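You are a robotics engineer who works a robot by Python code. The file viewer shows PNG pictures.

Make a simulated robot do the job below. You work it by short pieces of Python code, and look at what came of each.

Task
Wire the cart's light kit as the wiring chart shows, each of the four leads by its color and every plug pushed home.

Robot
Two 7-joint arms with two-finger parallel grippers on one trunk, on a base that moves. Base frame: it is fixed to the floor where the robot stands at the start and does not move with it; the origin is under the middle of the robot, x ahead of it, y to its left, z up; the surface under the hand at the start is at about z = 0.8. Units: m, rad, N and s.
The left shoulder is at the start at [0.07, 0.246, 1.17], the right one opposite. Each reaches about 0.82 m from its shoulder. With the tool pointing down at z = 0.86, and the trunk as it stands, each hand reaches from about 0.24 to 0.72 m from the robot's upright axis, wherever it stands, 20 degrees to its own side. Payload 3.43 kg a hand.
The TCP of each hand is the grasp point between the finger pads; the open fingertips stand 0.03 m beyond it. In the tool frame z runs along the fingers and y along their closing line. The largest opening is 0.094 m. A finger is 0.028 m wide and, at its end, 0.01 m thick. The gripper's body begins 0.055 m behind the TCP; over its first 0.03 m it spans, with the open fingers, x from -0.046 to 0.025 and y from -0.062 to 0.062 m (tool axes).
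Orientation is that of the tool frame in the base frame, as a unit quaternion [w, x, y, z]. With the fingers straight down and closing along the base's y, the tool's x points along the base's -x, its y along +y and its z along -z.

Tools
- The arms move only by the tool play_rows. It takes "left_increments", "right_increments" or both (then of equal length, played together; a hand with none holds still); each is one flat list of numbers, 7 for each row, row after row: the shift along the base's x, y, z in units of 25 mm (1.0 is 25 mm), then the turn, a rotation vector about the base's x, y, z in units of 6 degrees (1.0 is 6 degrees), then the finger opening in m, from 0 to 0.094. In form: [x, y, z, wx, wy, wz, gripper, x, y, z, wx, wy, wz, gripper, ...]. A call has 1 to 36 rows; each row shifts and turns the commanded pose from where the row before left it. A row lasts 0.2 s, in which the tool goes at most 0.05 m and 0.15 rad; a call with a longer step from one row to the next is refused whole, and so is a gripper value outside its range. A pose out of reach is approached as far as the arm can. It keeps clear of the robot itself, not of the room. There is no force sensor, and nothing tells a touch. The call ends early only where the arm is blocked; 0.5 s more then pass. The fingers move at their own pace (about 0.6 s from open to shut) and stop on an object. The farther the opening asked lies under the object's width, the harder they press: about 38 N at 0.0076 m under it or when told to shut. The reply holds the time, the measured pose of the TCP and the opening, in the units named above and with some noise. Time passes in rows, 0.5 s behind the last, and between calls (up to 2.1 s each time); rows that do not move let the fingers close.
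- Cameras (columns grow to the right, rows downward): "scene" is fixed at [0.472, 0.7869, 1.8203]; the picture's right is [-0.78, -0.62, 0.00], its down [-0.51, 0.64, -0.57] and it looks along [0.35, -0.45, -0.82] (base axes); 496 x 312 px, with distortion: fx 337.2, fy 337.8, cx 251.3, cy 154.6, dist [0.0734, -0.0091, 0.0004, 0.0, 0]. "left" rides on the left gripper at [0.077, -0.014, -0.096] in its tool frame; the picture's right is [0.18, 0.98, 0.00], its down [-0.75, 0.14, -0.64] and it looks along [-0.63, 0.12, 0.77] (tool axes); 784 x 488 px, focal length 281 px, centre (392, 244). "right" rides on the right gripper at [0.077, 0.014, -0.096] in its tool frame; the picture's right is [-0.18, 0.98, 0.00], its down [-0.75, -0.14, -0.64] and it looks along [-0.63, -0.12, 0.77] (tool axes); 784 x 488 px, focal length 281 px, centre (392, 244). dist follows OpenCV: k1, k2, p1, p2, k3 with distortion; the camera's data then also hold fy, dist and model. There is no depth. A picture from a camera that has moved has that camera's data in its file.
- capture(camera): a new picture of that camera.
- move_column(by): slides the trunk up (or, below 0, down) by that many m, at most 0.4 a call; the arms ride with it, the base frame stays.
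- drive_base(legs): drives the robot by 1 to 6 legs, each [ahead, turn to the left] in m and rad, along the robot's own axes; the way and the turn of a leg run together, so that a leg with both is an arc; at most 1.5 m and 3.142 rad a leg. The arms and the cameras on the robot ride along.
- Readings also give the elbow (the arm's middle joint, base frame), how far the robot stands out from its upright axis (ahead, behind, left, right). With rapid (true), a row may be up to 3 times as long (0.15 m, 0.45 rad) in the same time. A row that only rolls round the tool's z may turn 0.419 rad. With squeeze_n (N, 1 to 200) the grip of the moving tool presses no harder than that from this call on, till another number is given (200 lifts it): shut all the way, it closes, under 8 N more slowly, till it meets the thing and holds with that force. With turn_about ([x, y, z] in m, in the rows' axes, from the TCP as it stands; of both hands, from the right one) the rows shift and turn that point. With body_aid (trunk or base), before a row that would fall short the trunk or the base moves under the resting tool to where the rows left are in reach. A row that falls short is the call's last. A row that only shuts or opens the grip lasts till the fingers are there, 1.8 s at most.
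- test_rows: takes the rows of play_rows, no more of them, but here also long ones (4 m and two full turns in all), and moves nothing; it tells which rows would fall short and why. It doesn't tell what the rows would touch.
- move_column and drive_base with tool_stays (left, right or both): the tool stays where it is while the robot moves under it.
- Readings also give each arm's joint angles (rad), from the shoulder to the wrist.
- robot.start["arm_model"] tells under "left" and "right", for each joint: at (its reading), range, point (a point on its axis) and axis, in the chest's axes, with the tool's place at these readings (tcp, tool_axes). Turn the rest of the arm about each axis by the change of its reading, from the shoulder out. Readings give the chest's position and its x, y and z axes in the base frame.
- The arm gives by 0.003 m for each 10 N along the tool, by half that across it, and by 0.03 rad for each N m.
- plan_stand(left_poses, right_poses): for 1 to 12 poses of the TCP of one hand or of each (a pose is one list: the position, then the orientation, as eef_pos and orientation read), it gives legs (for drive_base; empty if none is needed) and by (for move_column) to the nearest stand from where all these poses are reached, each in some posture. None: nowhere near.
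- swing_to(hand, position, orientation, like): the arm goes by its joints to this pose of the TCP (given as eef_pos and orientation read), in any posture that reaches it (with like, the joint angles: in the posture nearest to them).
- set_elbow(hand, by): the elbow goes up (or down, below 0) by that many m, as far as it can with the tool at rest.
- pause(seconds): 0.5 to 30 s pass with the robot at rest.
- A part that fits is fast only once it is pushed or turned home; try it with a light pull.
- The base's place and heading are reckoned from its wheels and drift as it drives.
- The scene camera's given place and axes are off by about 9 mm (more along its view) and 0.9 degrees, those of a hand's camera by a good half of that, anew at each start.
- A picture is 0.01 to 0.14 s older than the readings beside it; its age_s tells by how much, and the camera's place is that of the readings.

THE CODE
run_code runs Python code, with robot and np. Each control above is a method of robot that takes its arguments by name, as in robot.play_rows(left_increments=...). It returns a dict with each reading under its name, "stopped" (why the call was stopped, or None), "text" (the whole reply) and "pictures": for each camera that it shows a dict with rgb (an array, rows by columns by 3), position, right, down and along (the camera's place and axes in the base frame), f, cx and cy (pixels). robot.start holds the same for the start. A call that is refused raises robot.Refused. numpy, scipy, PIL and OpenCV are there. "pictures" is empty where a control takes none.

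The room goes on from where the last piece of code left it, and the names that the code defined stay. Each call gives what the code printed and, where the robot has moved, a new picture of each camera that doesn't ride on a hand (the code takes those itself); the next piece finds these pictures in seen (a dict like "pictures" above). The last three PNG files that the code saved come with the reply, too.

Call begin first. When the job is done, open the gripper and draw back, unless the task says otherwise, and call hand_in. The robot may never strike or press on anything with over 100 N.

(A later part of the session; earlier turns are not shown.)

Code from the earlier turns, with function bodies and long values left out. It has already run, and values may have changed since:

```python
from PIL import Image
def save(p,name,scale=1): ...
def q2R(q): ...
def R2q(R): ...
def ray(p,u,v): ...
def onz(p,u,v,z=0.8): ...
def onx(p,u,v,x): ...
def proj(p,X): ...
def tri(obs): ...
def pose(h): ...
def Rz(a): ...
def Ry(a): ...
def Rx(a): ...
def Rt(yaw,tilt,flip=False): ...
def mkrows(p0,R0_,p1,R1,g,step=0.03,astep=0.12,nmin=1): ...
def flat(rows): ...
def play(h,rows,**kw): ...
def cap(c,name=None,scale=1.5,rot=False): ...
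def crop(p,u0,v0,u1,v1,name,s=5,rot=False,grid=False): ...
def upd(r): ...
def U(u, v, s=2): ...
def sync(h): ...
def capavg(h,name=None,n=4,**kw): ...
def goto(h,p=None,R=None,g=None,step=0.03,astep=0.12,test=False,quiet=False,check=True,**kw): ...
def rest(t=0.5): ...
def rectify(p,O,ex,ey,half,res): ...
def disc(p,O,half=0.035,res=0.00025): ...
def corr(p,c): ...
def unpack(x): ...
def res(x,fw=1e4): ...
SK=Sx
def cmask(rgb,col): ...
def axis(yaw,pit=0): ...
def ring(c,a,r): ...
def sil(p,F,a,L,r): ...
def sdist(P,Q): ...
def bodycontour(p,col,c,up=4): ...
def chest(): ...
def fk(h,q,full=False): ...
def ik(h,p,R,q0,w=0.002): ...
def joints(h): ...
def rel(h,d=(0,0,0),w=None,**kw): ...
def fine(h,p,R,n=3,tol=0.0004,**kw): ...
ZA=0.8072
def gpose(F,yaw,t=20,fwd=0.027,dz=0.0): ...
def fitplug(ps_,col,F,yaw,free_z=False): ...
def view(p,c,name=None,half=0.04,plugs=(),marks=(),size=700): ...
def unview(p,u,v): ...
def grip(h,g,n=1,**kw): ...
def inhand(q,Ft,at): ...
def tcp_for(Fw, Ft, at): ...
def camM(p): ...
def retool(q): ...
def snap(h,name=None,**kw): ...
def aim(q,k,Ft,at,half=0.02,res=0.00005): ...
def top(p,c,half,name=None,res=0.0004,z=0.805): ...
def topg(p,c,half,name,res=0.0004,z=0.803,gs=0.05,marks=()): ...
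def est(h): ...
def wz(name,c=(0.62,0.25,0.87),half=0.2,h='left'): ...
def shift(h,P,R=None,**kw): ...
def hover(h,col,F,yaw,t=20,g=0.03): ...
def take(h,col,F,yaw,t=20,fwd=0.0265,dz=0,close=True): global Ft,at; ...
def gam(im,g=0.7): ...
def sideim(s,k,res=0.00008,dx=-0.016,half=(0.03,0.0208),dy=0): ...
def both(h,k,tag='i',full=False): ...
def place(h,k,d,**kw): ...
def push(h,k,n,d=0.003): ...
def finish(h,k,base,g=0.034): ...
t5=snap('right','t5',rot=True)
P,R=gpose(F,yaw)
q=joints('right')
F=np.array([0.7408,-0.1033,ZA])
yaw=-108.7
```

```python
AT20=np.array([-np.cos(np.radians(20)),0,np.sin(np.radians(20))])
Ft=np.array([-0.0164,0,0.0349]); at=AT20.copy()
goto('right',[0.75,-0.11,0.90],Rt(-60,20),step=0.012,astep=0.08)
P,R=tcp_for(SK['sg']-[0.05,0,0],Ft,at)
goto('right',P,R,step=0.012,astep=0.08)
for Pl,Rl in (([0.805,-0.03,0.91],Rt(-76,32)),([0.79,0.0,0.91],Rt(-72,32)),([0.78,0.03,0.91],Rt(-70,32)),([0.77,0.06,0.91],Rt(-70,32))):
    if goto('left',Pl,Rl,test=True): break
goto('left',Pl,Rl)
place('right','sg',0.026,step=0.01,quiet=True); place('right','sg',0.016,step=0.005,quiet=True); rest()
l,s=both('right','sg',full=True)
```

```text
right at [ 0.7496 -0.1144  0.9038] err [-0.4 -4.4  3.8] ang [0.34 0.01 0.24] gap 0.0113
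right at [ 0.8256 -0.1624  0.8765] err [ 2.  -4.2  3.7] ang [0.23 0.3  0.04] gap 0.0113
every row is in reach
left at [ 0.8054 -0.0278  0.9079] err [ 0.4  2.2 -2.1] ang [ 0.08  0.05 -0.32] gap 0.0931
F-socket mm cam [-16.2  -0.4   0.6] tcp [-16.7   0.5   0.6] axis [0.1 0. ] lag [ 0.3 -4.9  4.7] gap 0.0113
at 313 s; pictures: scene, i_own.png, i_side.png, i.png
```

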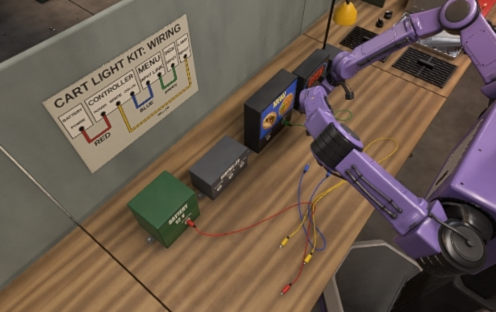

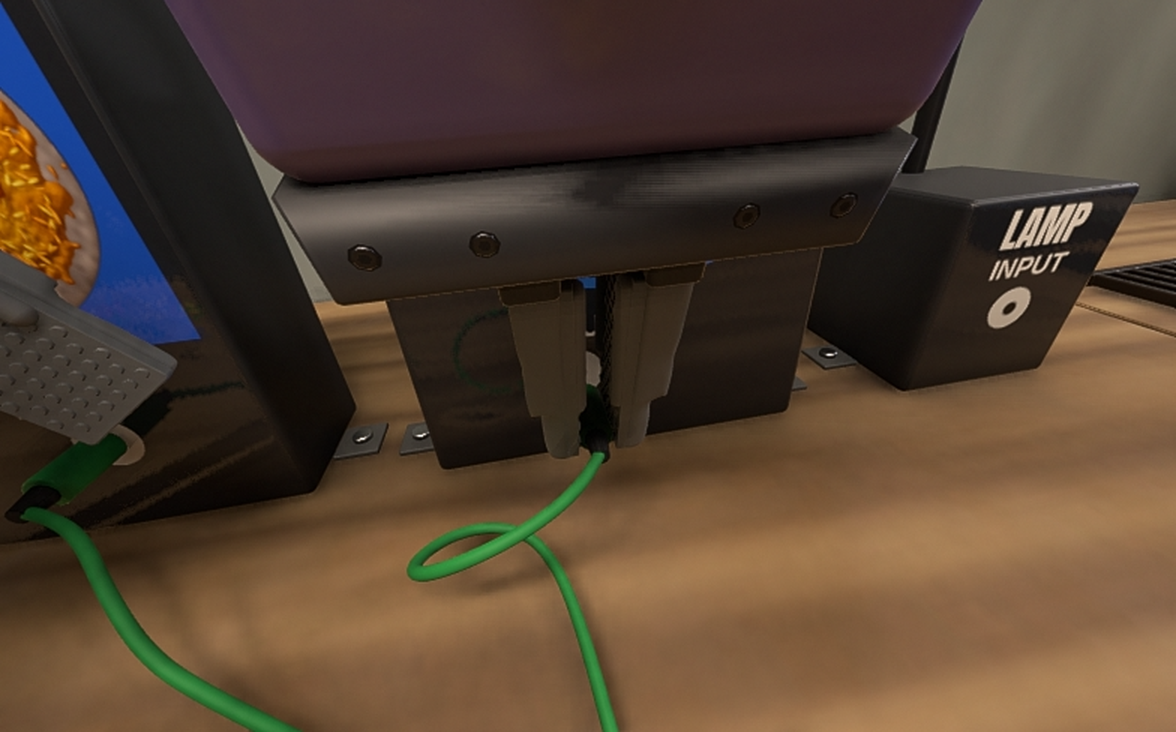

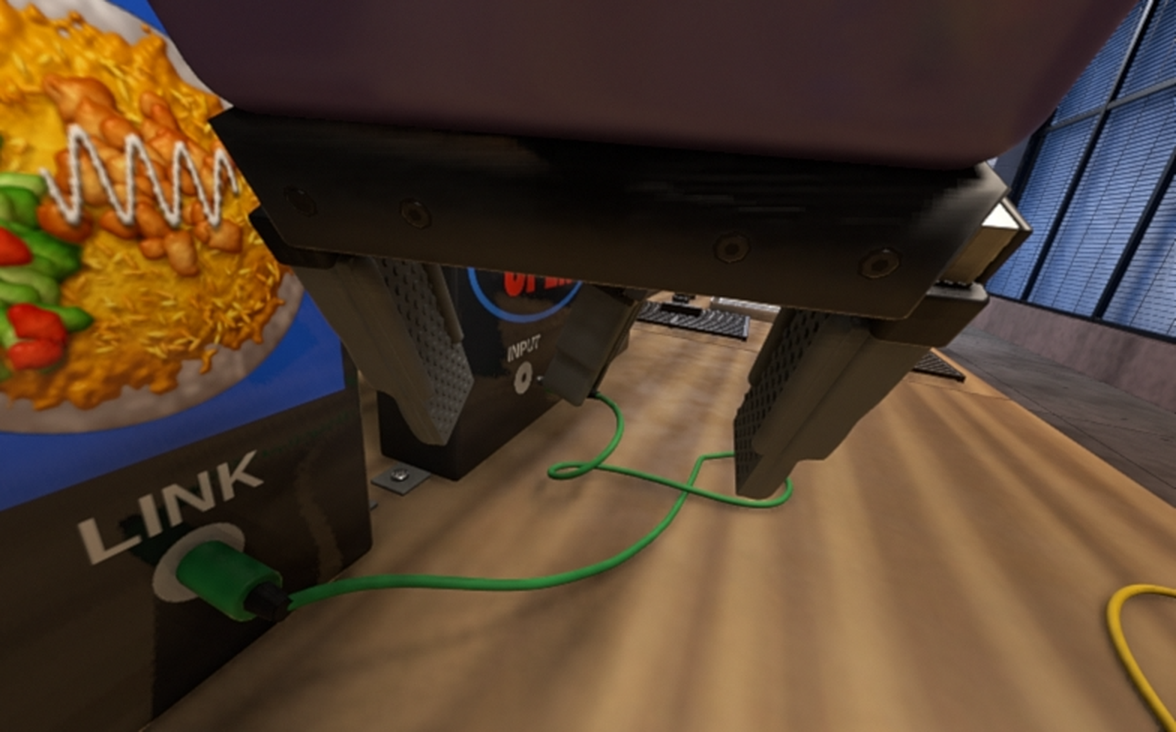

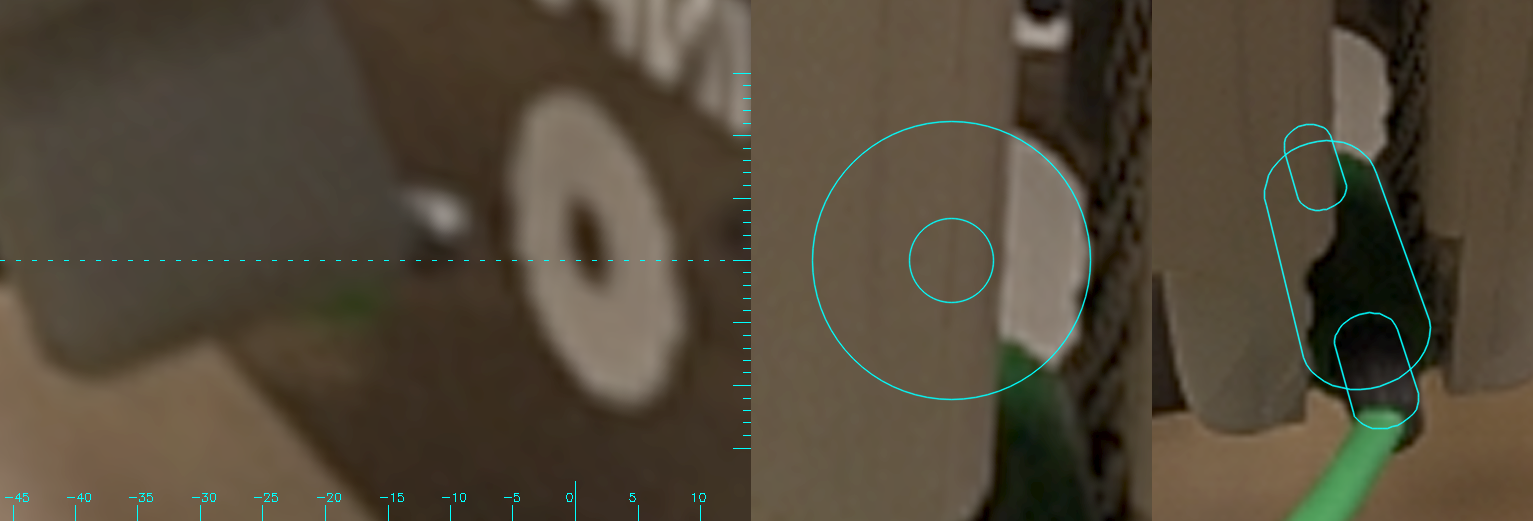

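```python
Ft=Ft-at*0.0015
rel('right',[0.006,0,-0.001],step=0.002,quiet=True); l,s=both('right','sg','i1')
rel('right',[0.006,0,0],step=0.0015,quiet=True); l,s=both('right','sg','i2')
```

```text
F-socket mm cam [-10.4   1.4  -1.2] tcp [-10.6   1.9  -1.6] axis [-0.1 -0. ] lag [ 1.8 -3.3  3.7] gap 0.0113
F-socket mm cam [-7.2  1.  -0.4] tcp [-7.3  0.4  0.3] axis [-0.2 -0. ] lag [-1.  -4.1  5. ] gap 0.0113
at 316 s; pictures: scene, i1.png, i2.png
```

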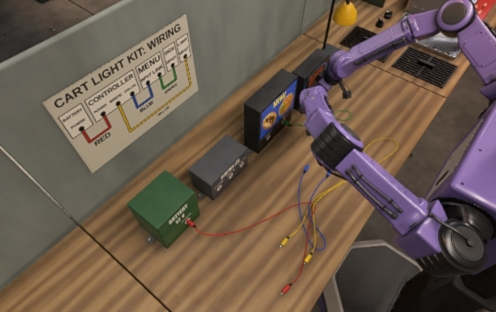

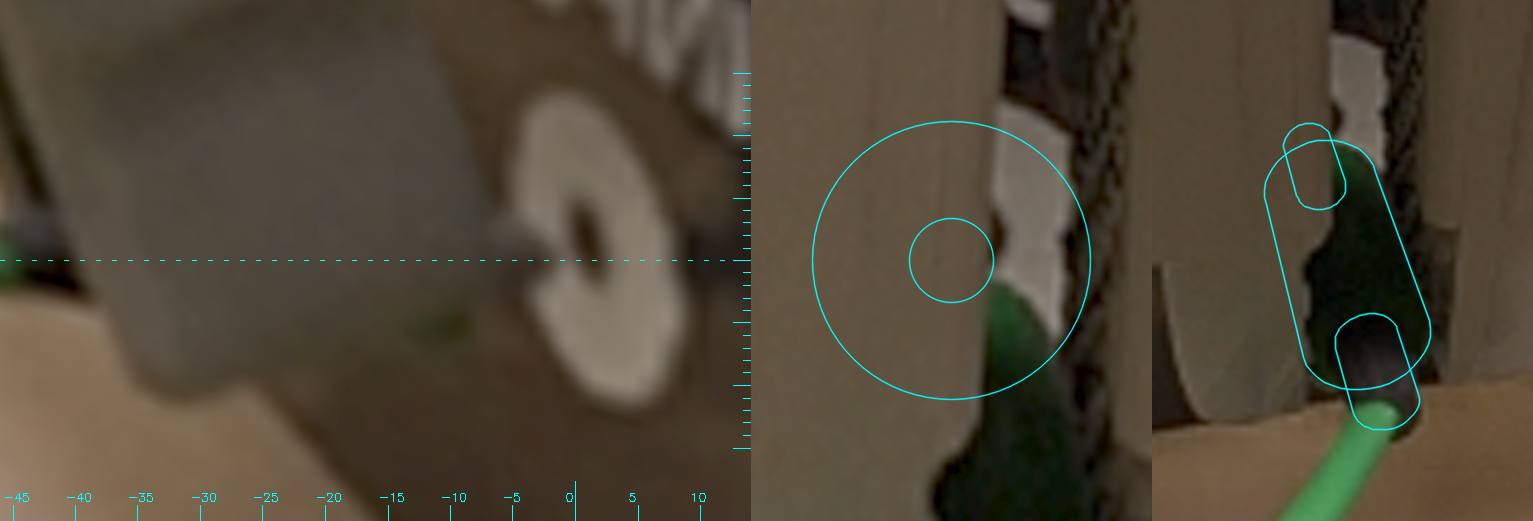

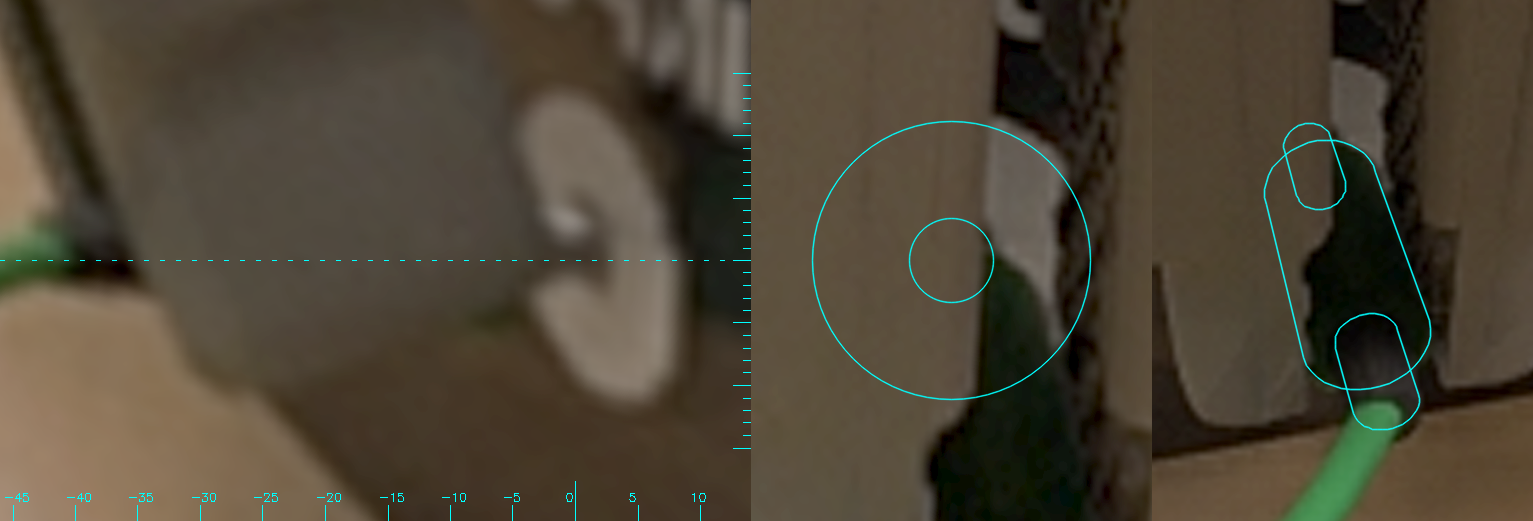

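```python
rel('right',[0.003,0,0.0004],step=0.001,quiet=True)
l,s=push('right','sg',3)
```

```text
F-socket mm cam [-4.7 -0.1 -2.2] tcp [-3.2 -0.5 -0.9] axis [-0.1 -0.5] lag [-3.5 -5.1  3.2] gap 0.0113
F-socket mm cam [-0.9 -0.5  0.3] tcp [-0.3  0.6  0.6] axis [-0.2 -0.6] lag [-3.1 -4.7  5.3] gap 0.0113
F-socket mm cam [ 1.4 -1.3  0. ] tcp [ 2.8 -0.5 -1. ] axis [-0.  -0.8] lag [-3.3 -5.7  4.5] gap 0.0113
at 320 s; pictures: scene, i1.png, i2.png, i3.png
```

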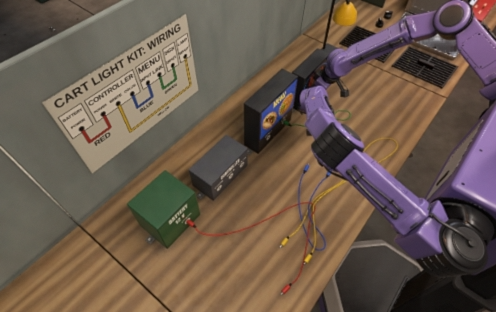

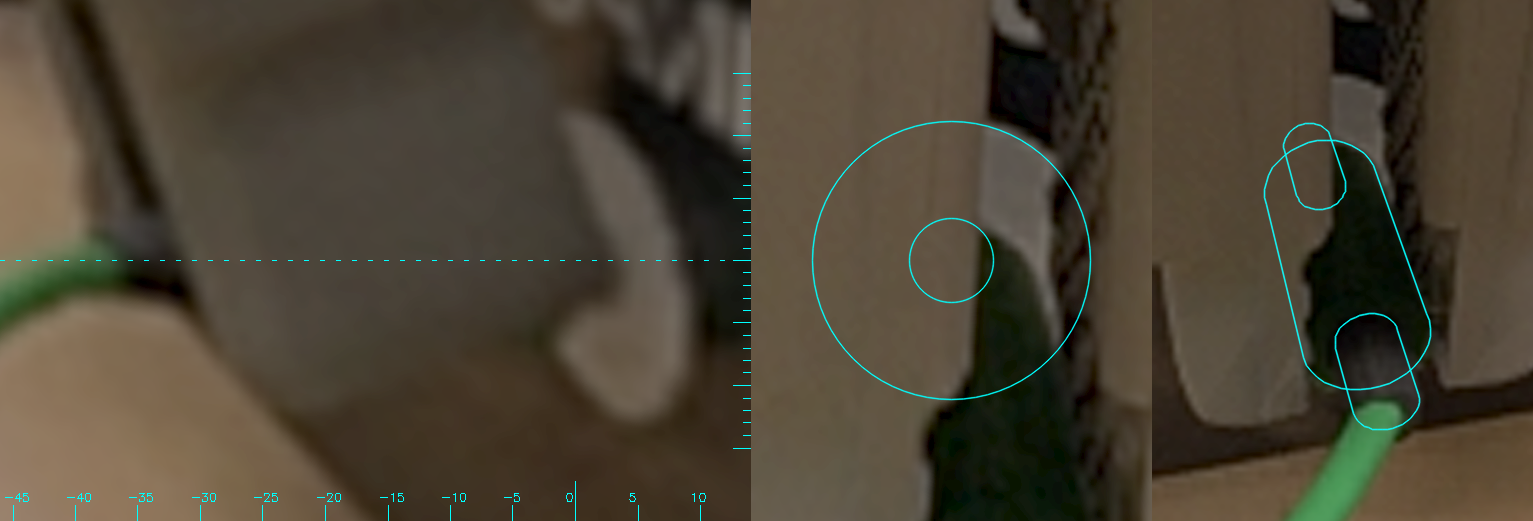

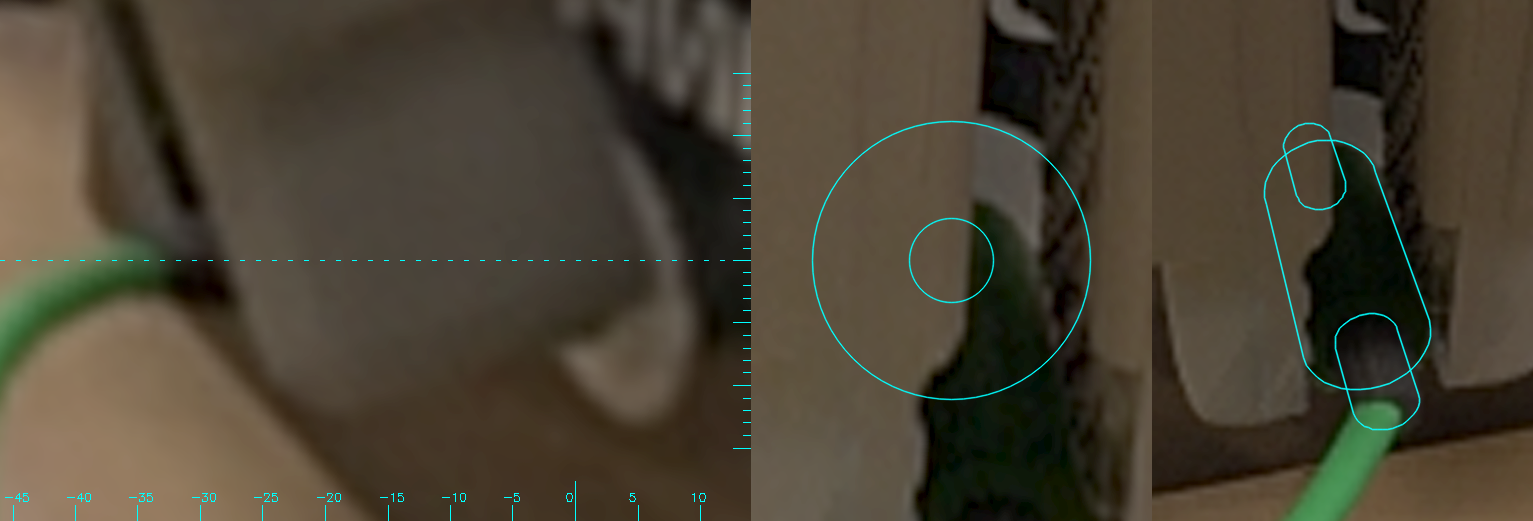

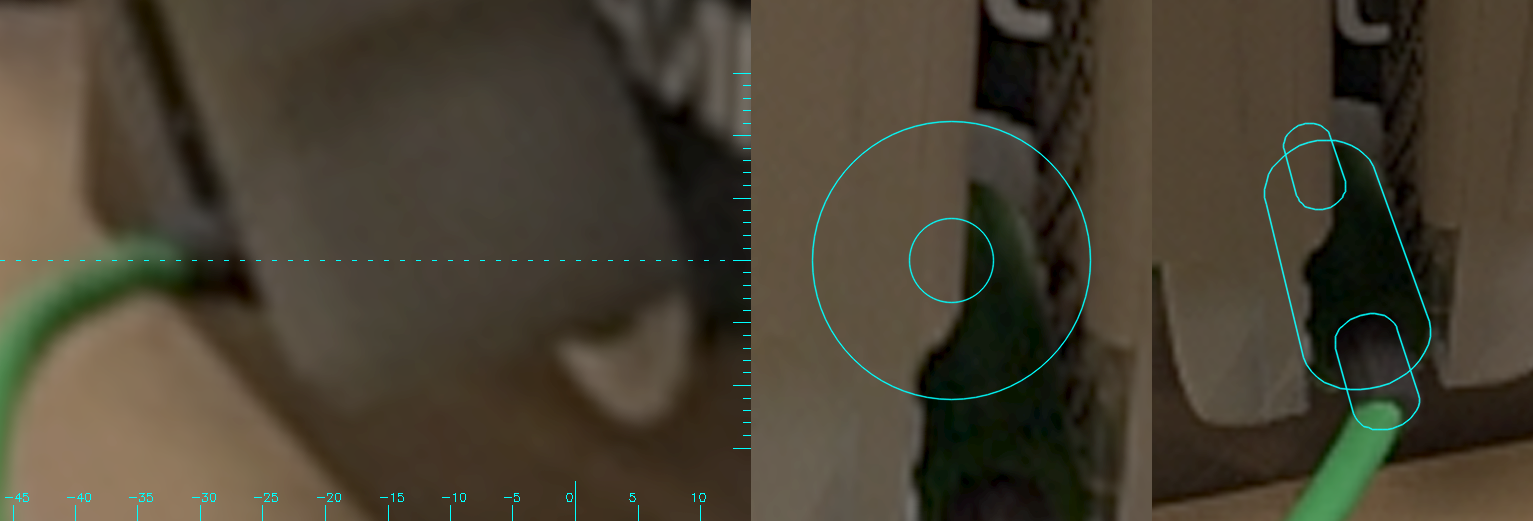

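```python
finish('right','sg',0.0005)
```

```text
F-socket mm cam [ 1.  -0.2 -0.1] tcp [ 2.8 -0.5 -1. ] axis [-0.1 -0.8] lag [-6.4 -5.1  4.4] gap 0.0113
F-socket mm cam [ 2.9  0.7 -2.2] tcp [ 2.9 -0.5 -1.1] axis [-0.2 -0.2] lag [ 3.1 -4.7  3. ] gap 0.0113
right gap 0.0344 [ 0.8794 -0.1571  0.8735]
at 328 s; pictures: scene, i1.png, i2.png, i3.png
```

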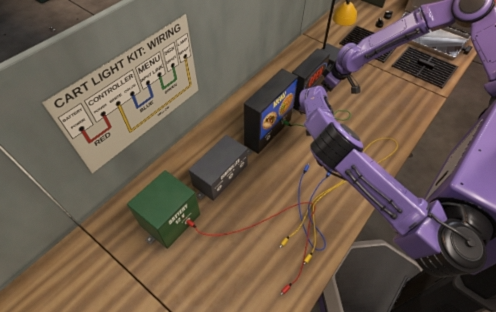

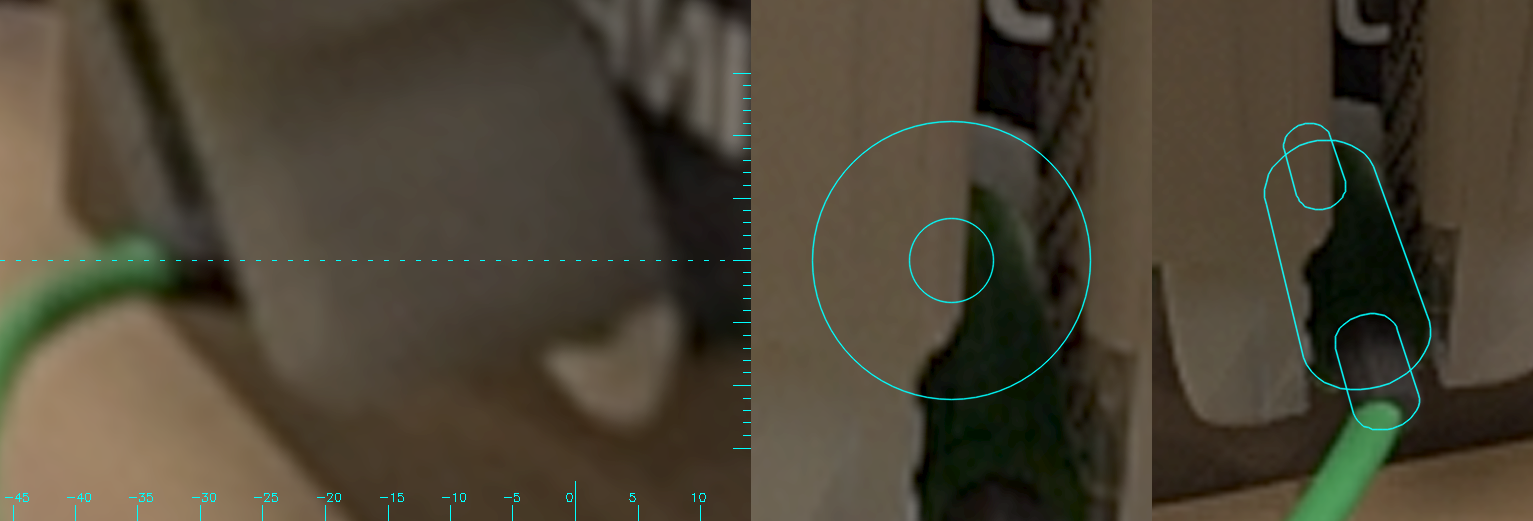

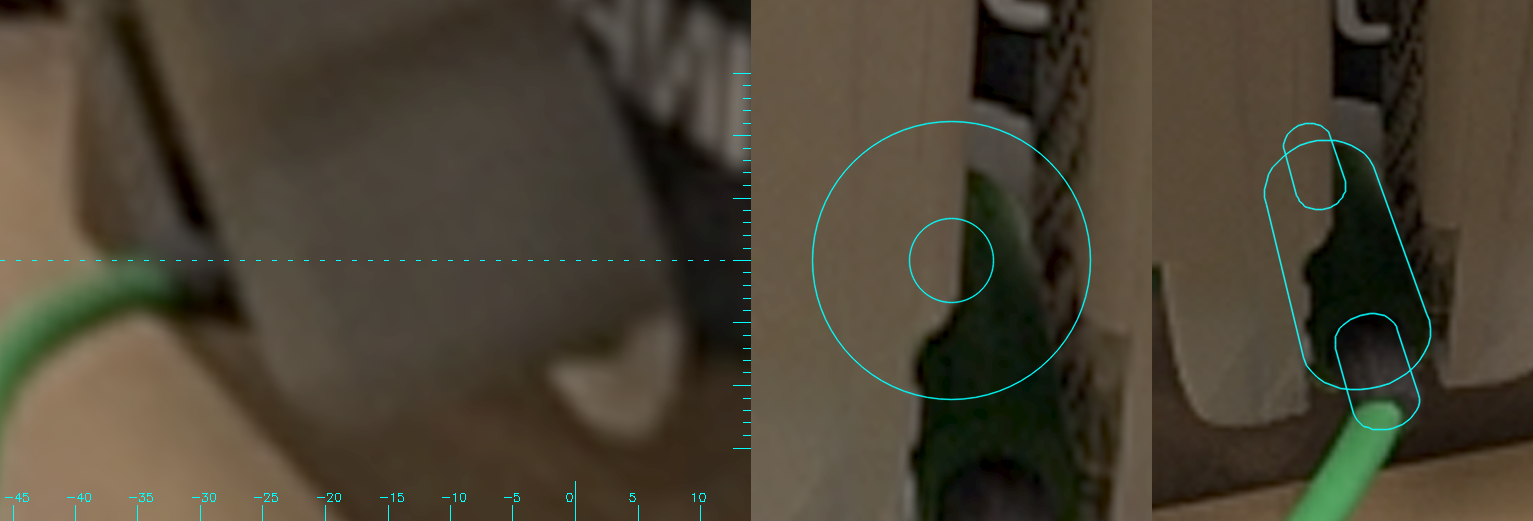

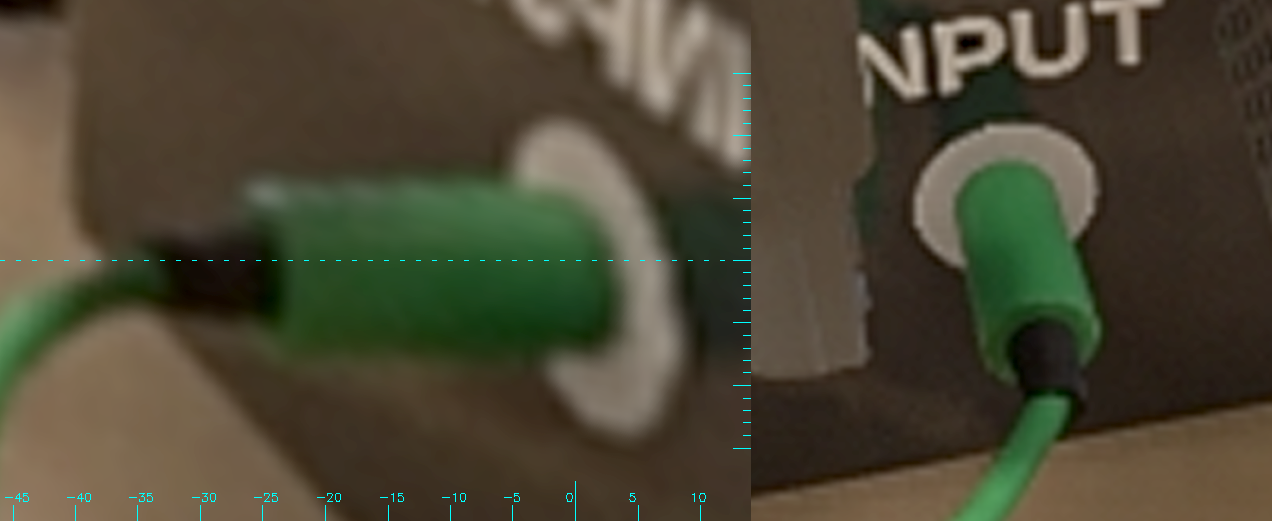

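```python
goto('left',[0.76,0.20,0.99],Rt(-80,30)); goto('left',[0.70,0.52,0.99],Rt(-105,35))
goto('right',[0.80,-0.15,0.97],Rt(0,15))
goto('right',[0.66,0.20,0.96],Rt(0,-10),g=0.094); rest()
t6=snap('right','t6',rot=True,scale=2)
topg(t6,(0.62,0.25),(0.28,0.13),'top',res=0.0004)
```

```text
left at [0.7621 0.2009 0.9876] err [ 2.1  0.9 -2.4] ang [ 0.07 -0.24 -0.27] gap 0.0931
left at [0.6991 0.5179 0.9873] err [-0.9 -2.1 -2.7] ang [ 0.26 -0.3  -0.42] gap 0.0931
right at [ 0.8015 -0.1535  0.9744] err [ 1.5 -3.5  4.4] ang [0.3  0.18 0.39] gap 0.0344
right at [0.6583 0.1956 0.9644] err [-1.7 -4.4  4.4] ang [ 0.23  0.21 -0.02] gap 0.0934
at 338 s; pictures: scene, t6.png, top.png
```

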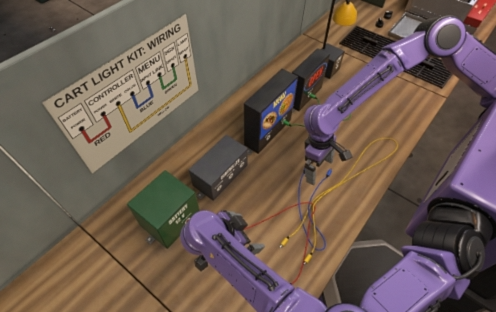

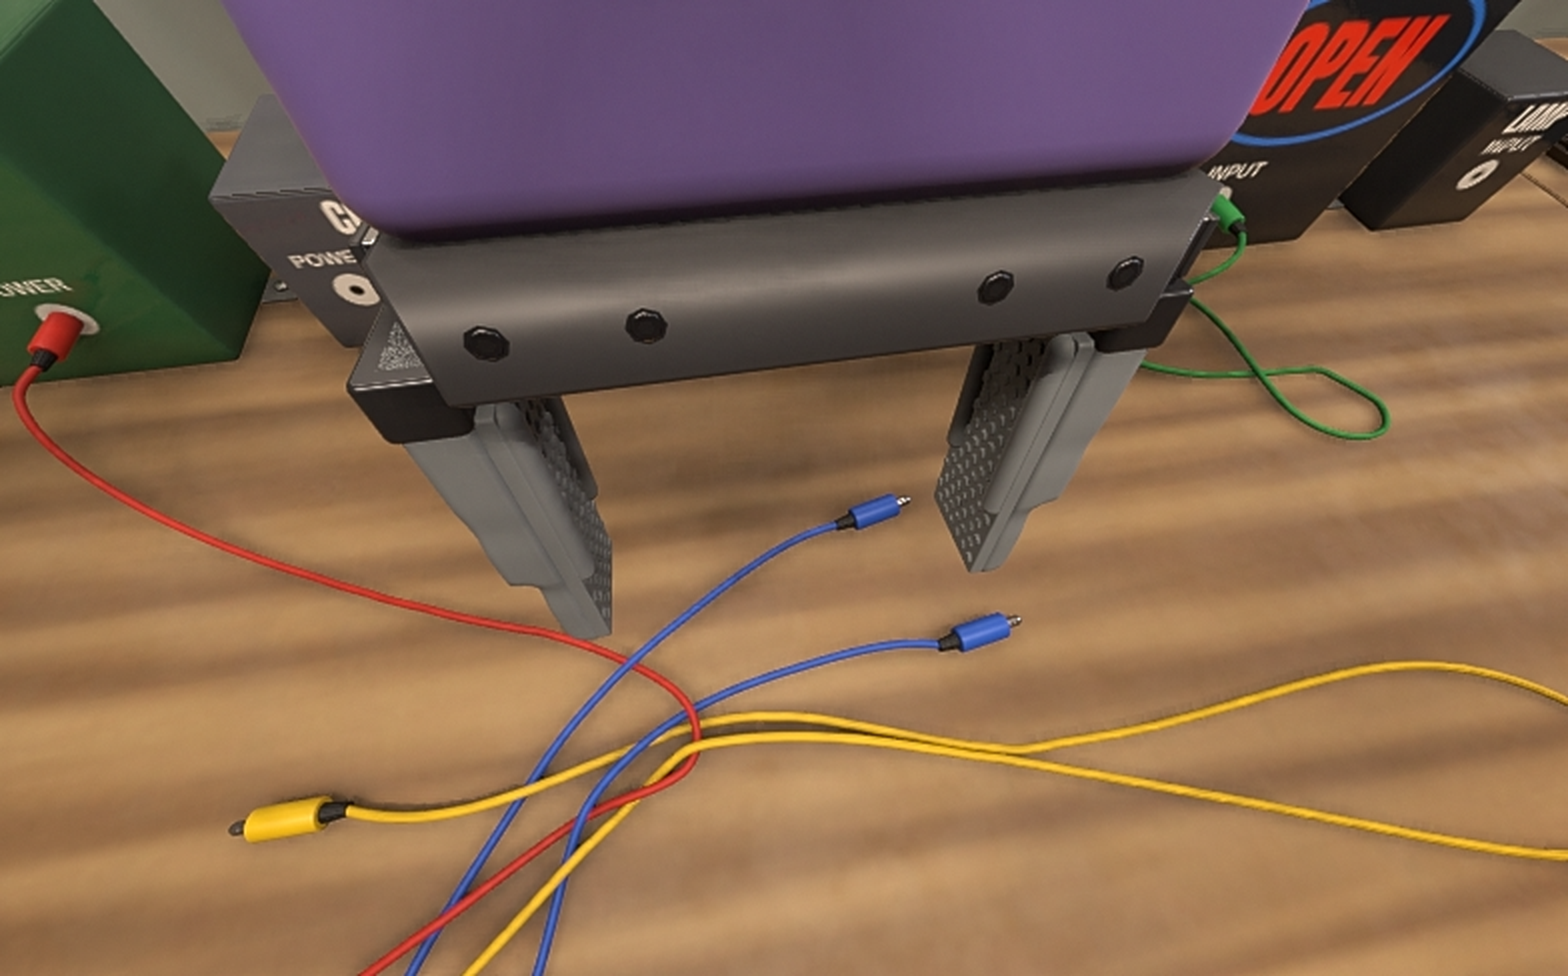

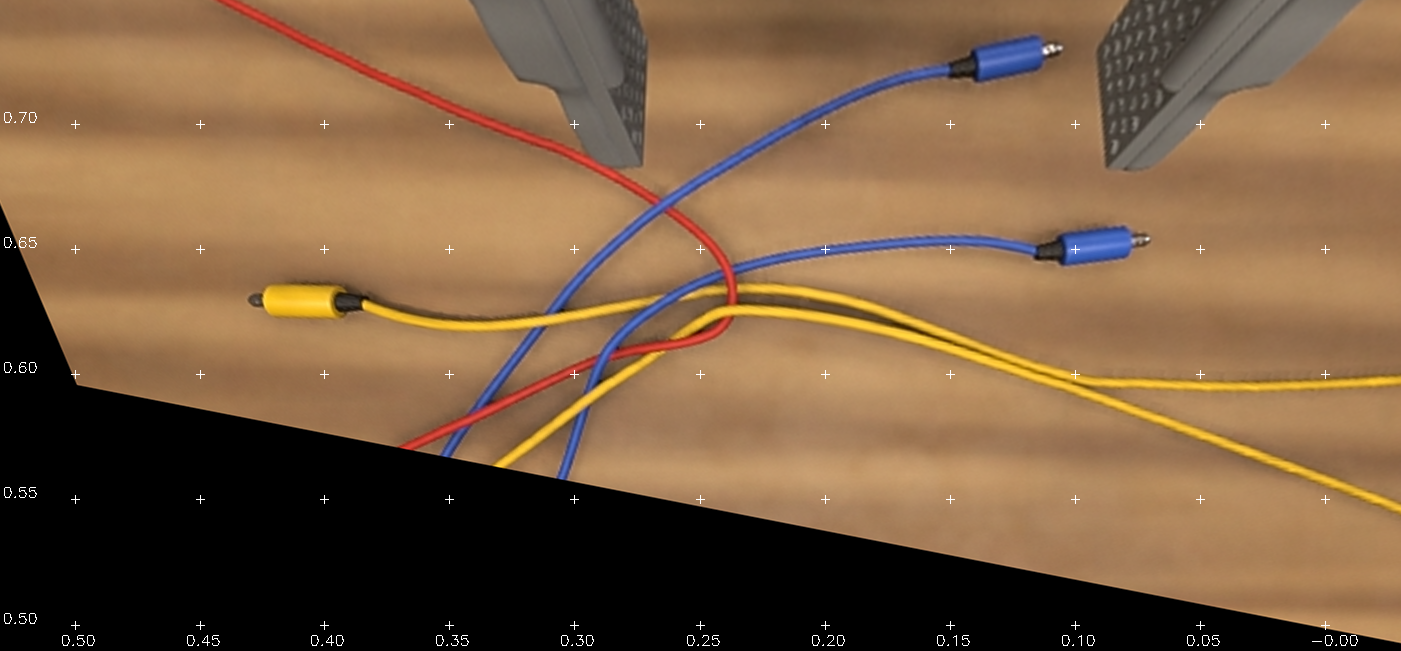

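```python
G=np.array([0.5965,0.015,0.803]); Rg=Rt(90,0)
goto('right',[0.60,0.03,0.93],Rg,g=0.02)
shift('right',[G[0],G[1],0.86],Rg); rest()
t4=snap('right')
topg(t4,(0.59,0.0),(0.08,0.05),'top',res=0.00015,gs=0.02,marks=[G,t4['tp']])
```

```text
right at [0.6026 0.0294 0.9346] err [ 2.6 -0.6  4.6] ang [-0.32  0.    0.32] gap 0.0203
right at [0.5946 0.0129 0.8603] err [ 0.4 -2.8  4. ] ang [0.08 0.08 0.  ] gap 0.0203
at 343 s; pictures: scene, top.png
```

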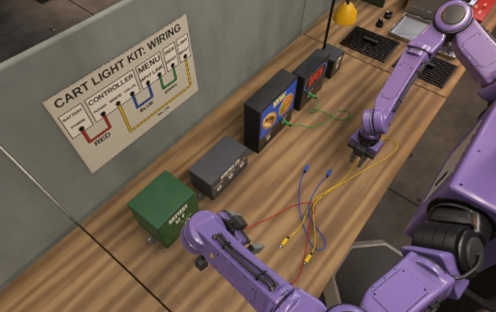

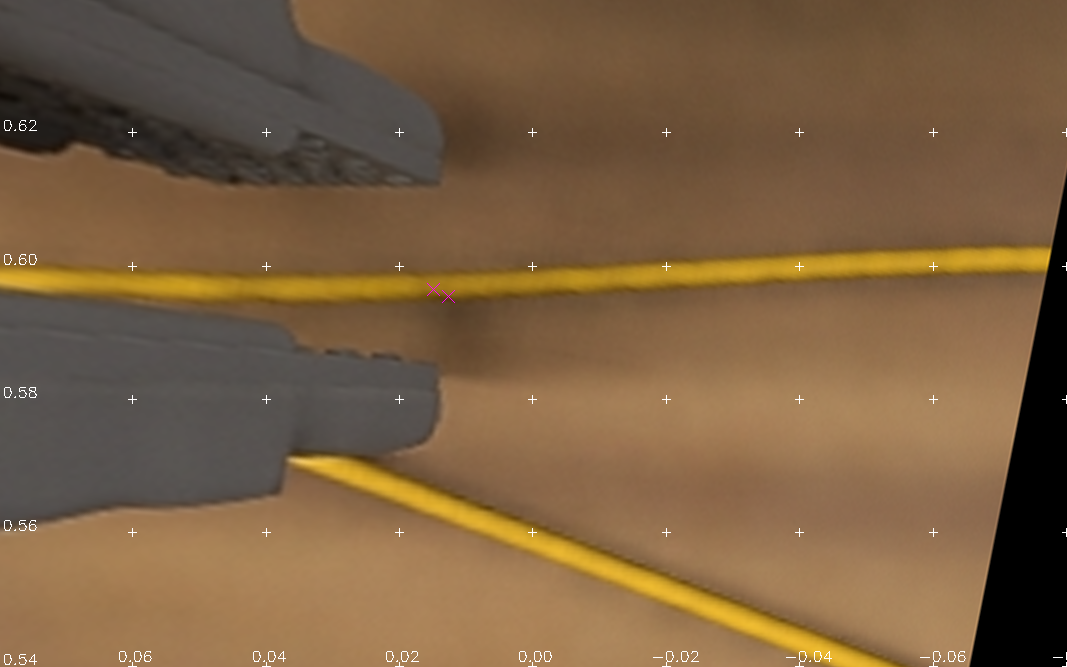

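```python
shift('right',[0.5975,0.005,0.838],g=0.016,step=0.01); e=est('right'); print(e)
rel('right',[0,0,0.8300-e[2]],step=0.003); print(est('right'))
grip('right',0.0,4,squeeze_n=12)
rel('right',[0.005,0.02,0.08],step=0.01); rest()
g=snap('right','g2',rot=True); A=wz('a',c=(0.62,0.2,0.87)); Image.fromarray(A).save('v.png')
```

```text
right at [0.5977 0.0062 0.8397] err [ 1.1 -1.8  5.5] ang [-0.08  0.08  0.  ] gap 0.0167
[0.5977 0.0063 0.8398]
right at [0.5969 0.0038 0.8301] err [ 0.3 -4.2  5.7] ang [-0.08  0.08  0.  ] gap 0.0167
[0.5969 0.0044 0.8293]
right gap 0.0034 [0.5966 0.0039 0.83  ]
right at [0.6023 0.0241 0.9095] err [ 0.7 -3.9  5.1] ang [-0.16 -0.    0.16] gap 0.0034
at 350 s; pictures: scene, g2.png, v.png
```

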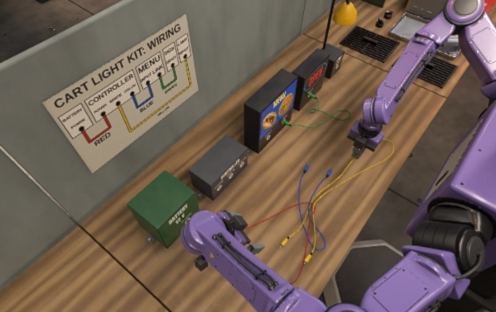

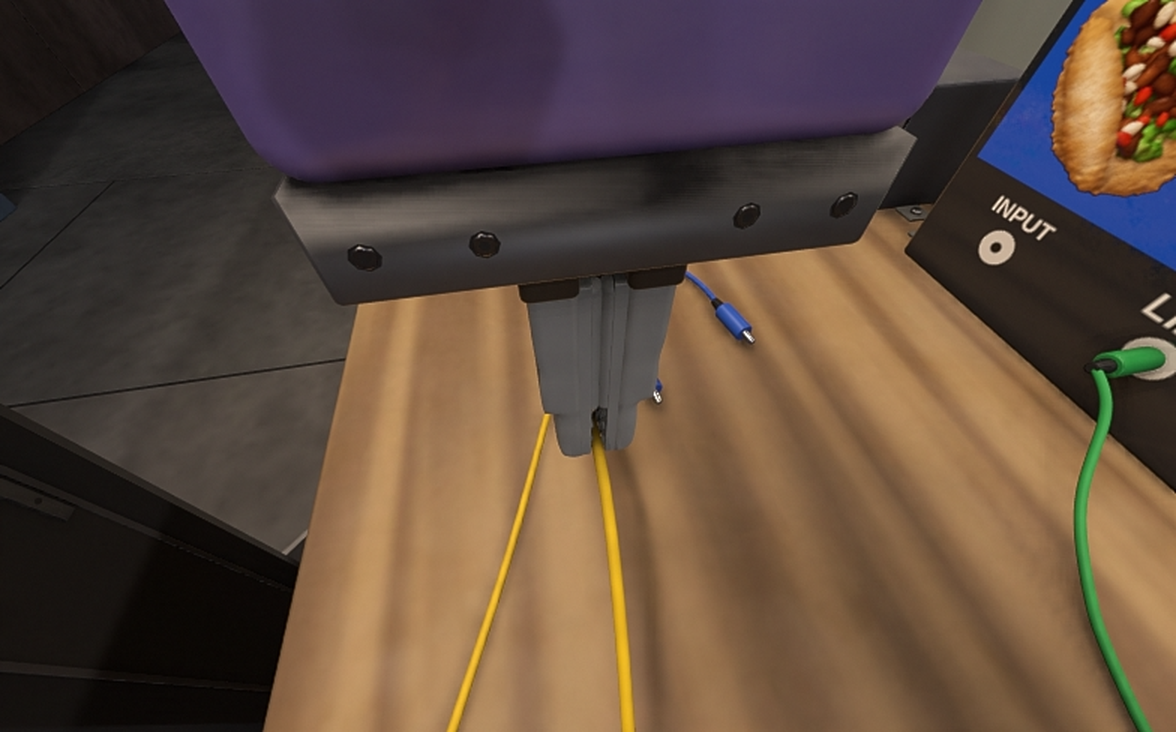

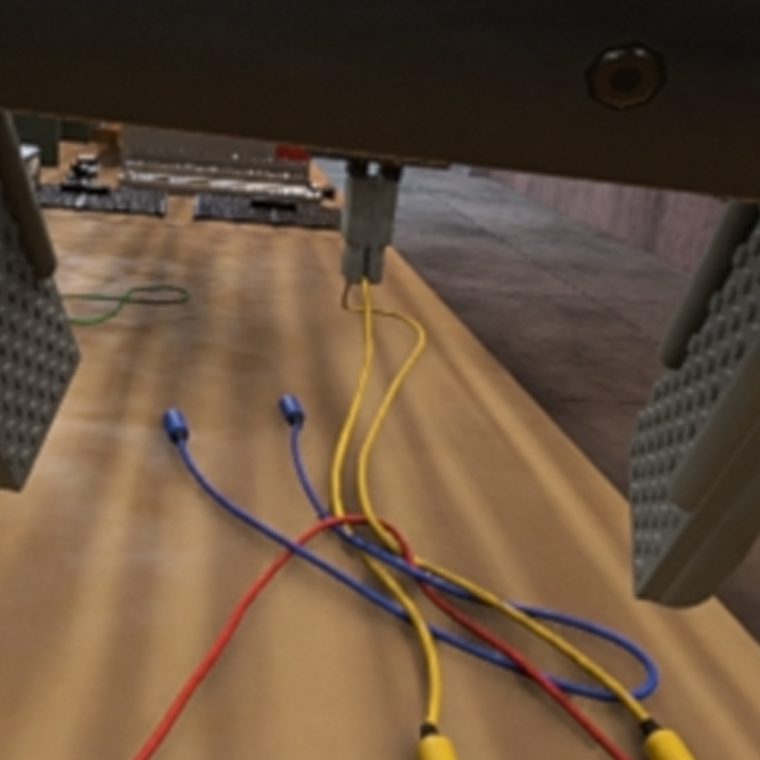

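```python
goto('right',[0.62,0.13,1.05],step=0.01)
goto('right',[0.63,0.16,1.15],step=0.007); rest(); A=wz('a',c=(0.62,0.25,0.84),half=0.17)
goto('right',[0.63,0.16,1.21],step=0.006); rest(); B=wz('b',c=(0.62,0.25,0.84),half=0.17)
Image.fromarray(np.hstack([A,B])).save('v.png')
```

```text
right at [0.6198 0.1291 1.0548] err [-0.2 -0.9  4.8] ang [-0.24 -0.08  0.16] gap 0.0034
right at [0.6313 0.1565 1.154 ] err [ 1.3 -3.5  4. ] ang [-0.16 -0.    0.16] gap 0.0034
right at [0.6309 0.1573 1.2155] err [ 0.9 -2.7  5.5] ang [-0.16 -0.    0.16] gap 0.0034
at 362 s; pictures: scene, v.png
```

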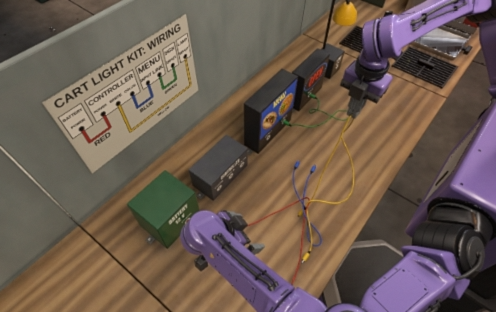

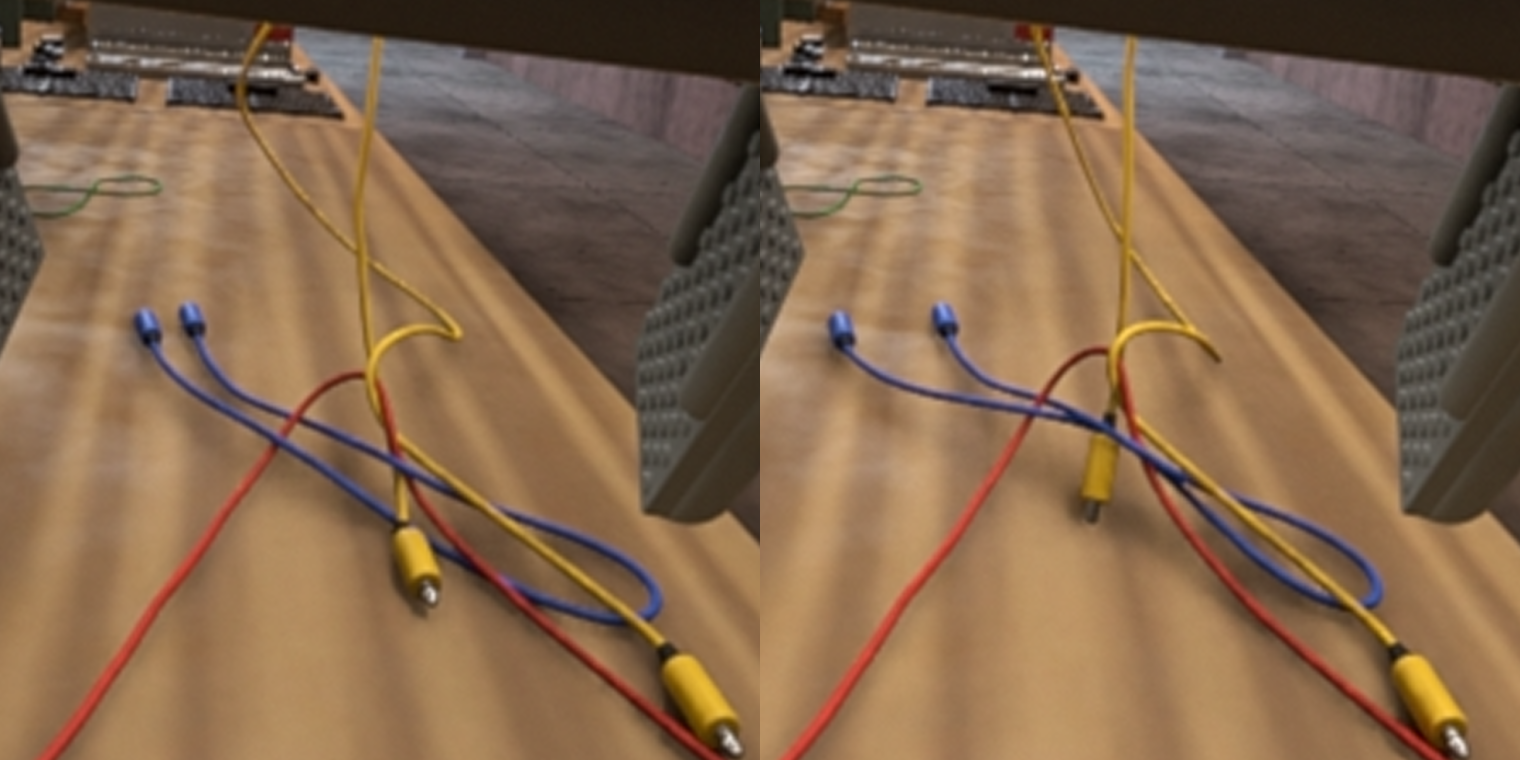

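```python
goto('right',[0.63,0.16,1.245],step=0.005); rest(); A=wz('a',c=(0.62,0.25,0.86),half=0.17)
goto('right',[0.63,0.16,1.28],step=0.005); rest(); B=wz('b',c=(0.62,0.25,0.86),half=0.17)
Image.fromarray(np.hstack([A,B])).save('v.png')
```

```text
right at [0.6331 0.1575 1.2506] err [ 3.1 -2.5  5.6] ang [-0.24 -0.08  0.16] gap 0.0034
right at [0.6304 0.157  1.2854] err [ 0.4 -3.   5.4] ang [-0.16 -0.    0.16] gap 0.0034
at 367 s; pictures: scene, v.png
```

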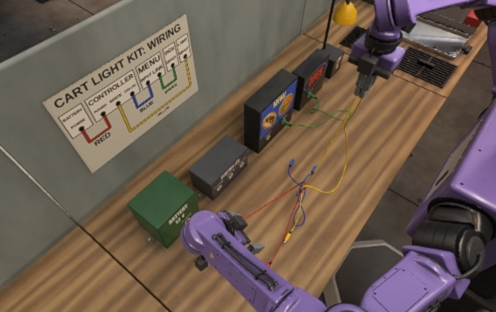

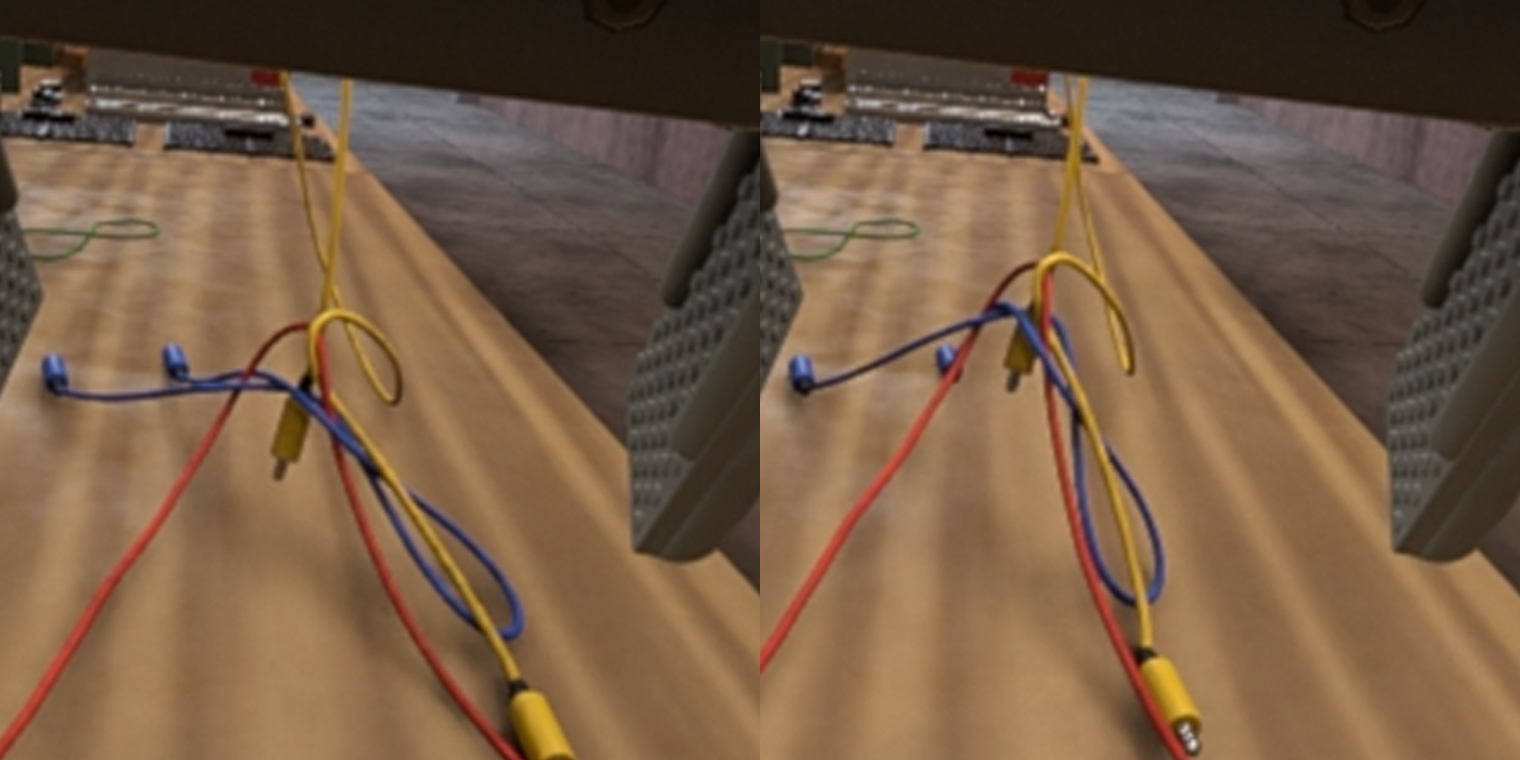

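```python
goto('left',[0.70,0.35,0.99],Rt(-112,28)); rest()
w=snap('left','w',rot=True); A=view(w,(0.63,0.19,0.88),half=0.08,size=760)
goto('left',[0.76,0.28,0.99],Rt(-140,22)); rest()
w2=snap('left','w2',rot=True); B=view(w2,(0.63,0.19,0.88),half=0.08,size=760)
Image.fromarray(np.hstack([A,B])).save('v.png')
```

```text
left at [0.6979 0.3499 0.9872] err [-2.1 -0.1 -2.8] ang [ 0.29 -0.1  -0.43] gap 0.0931
left at [0.7608 0.2795 0.9882] err [ 0.8 -0.5 -1.8] ang [-0.07 -0.36 -0.57] gap 0.0931
at 372 s; pictures: scene, w.png, w2.png, v.png
```

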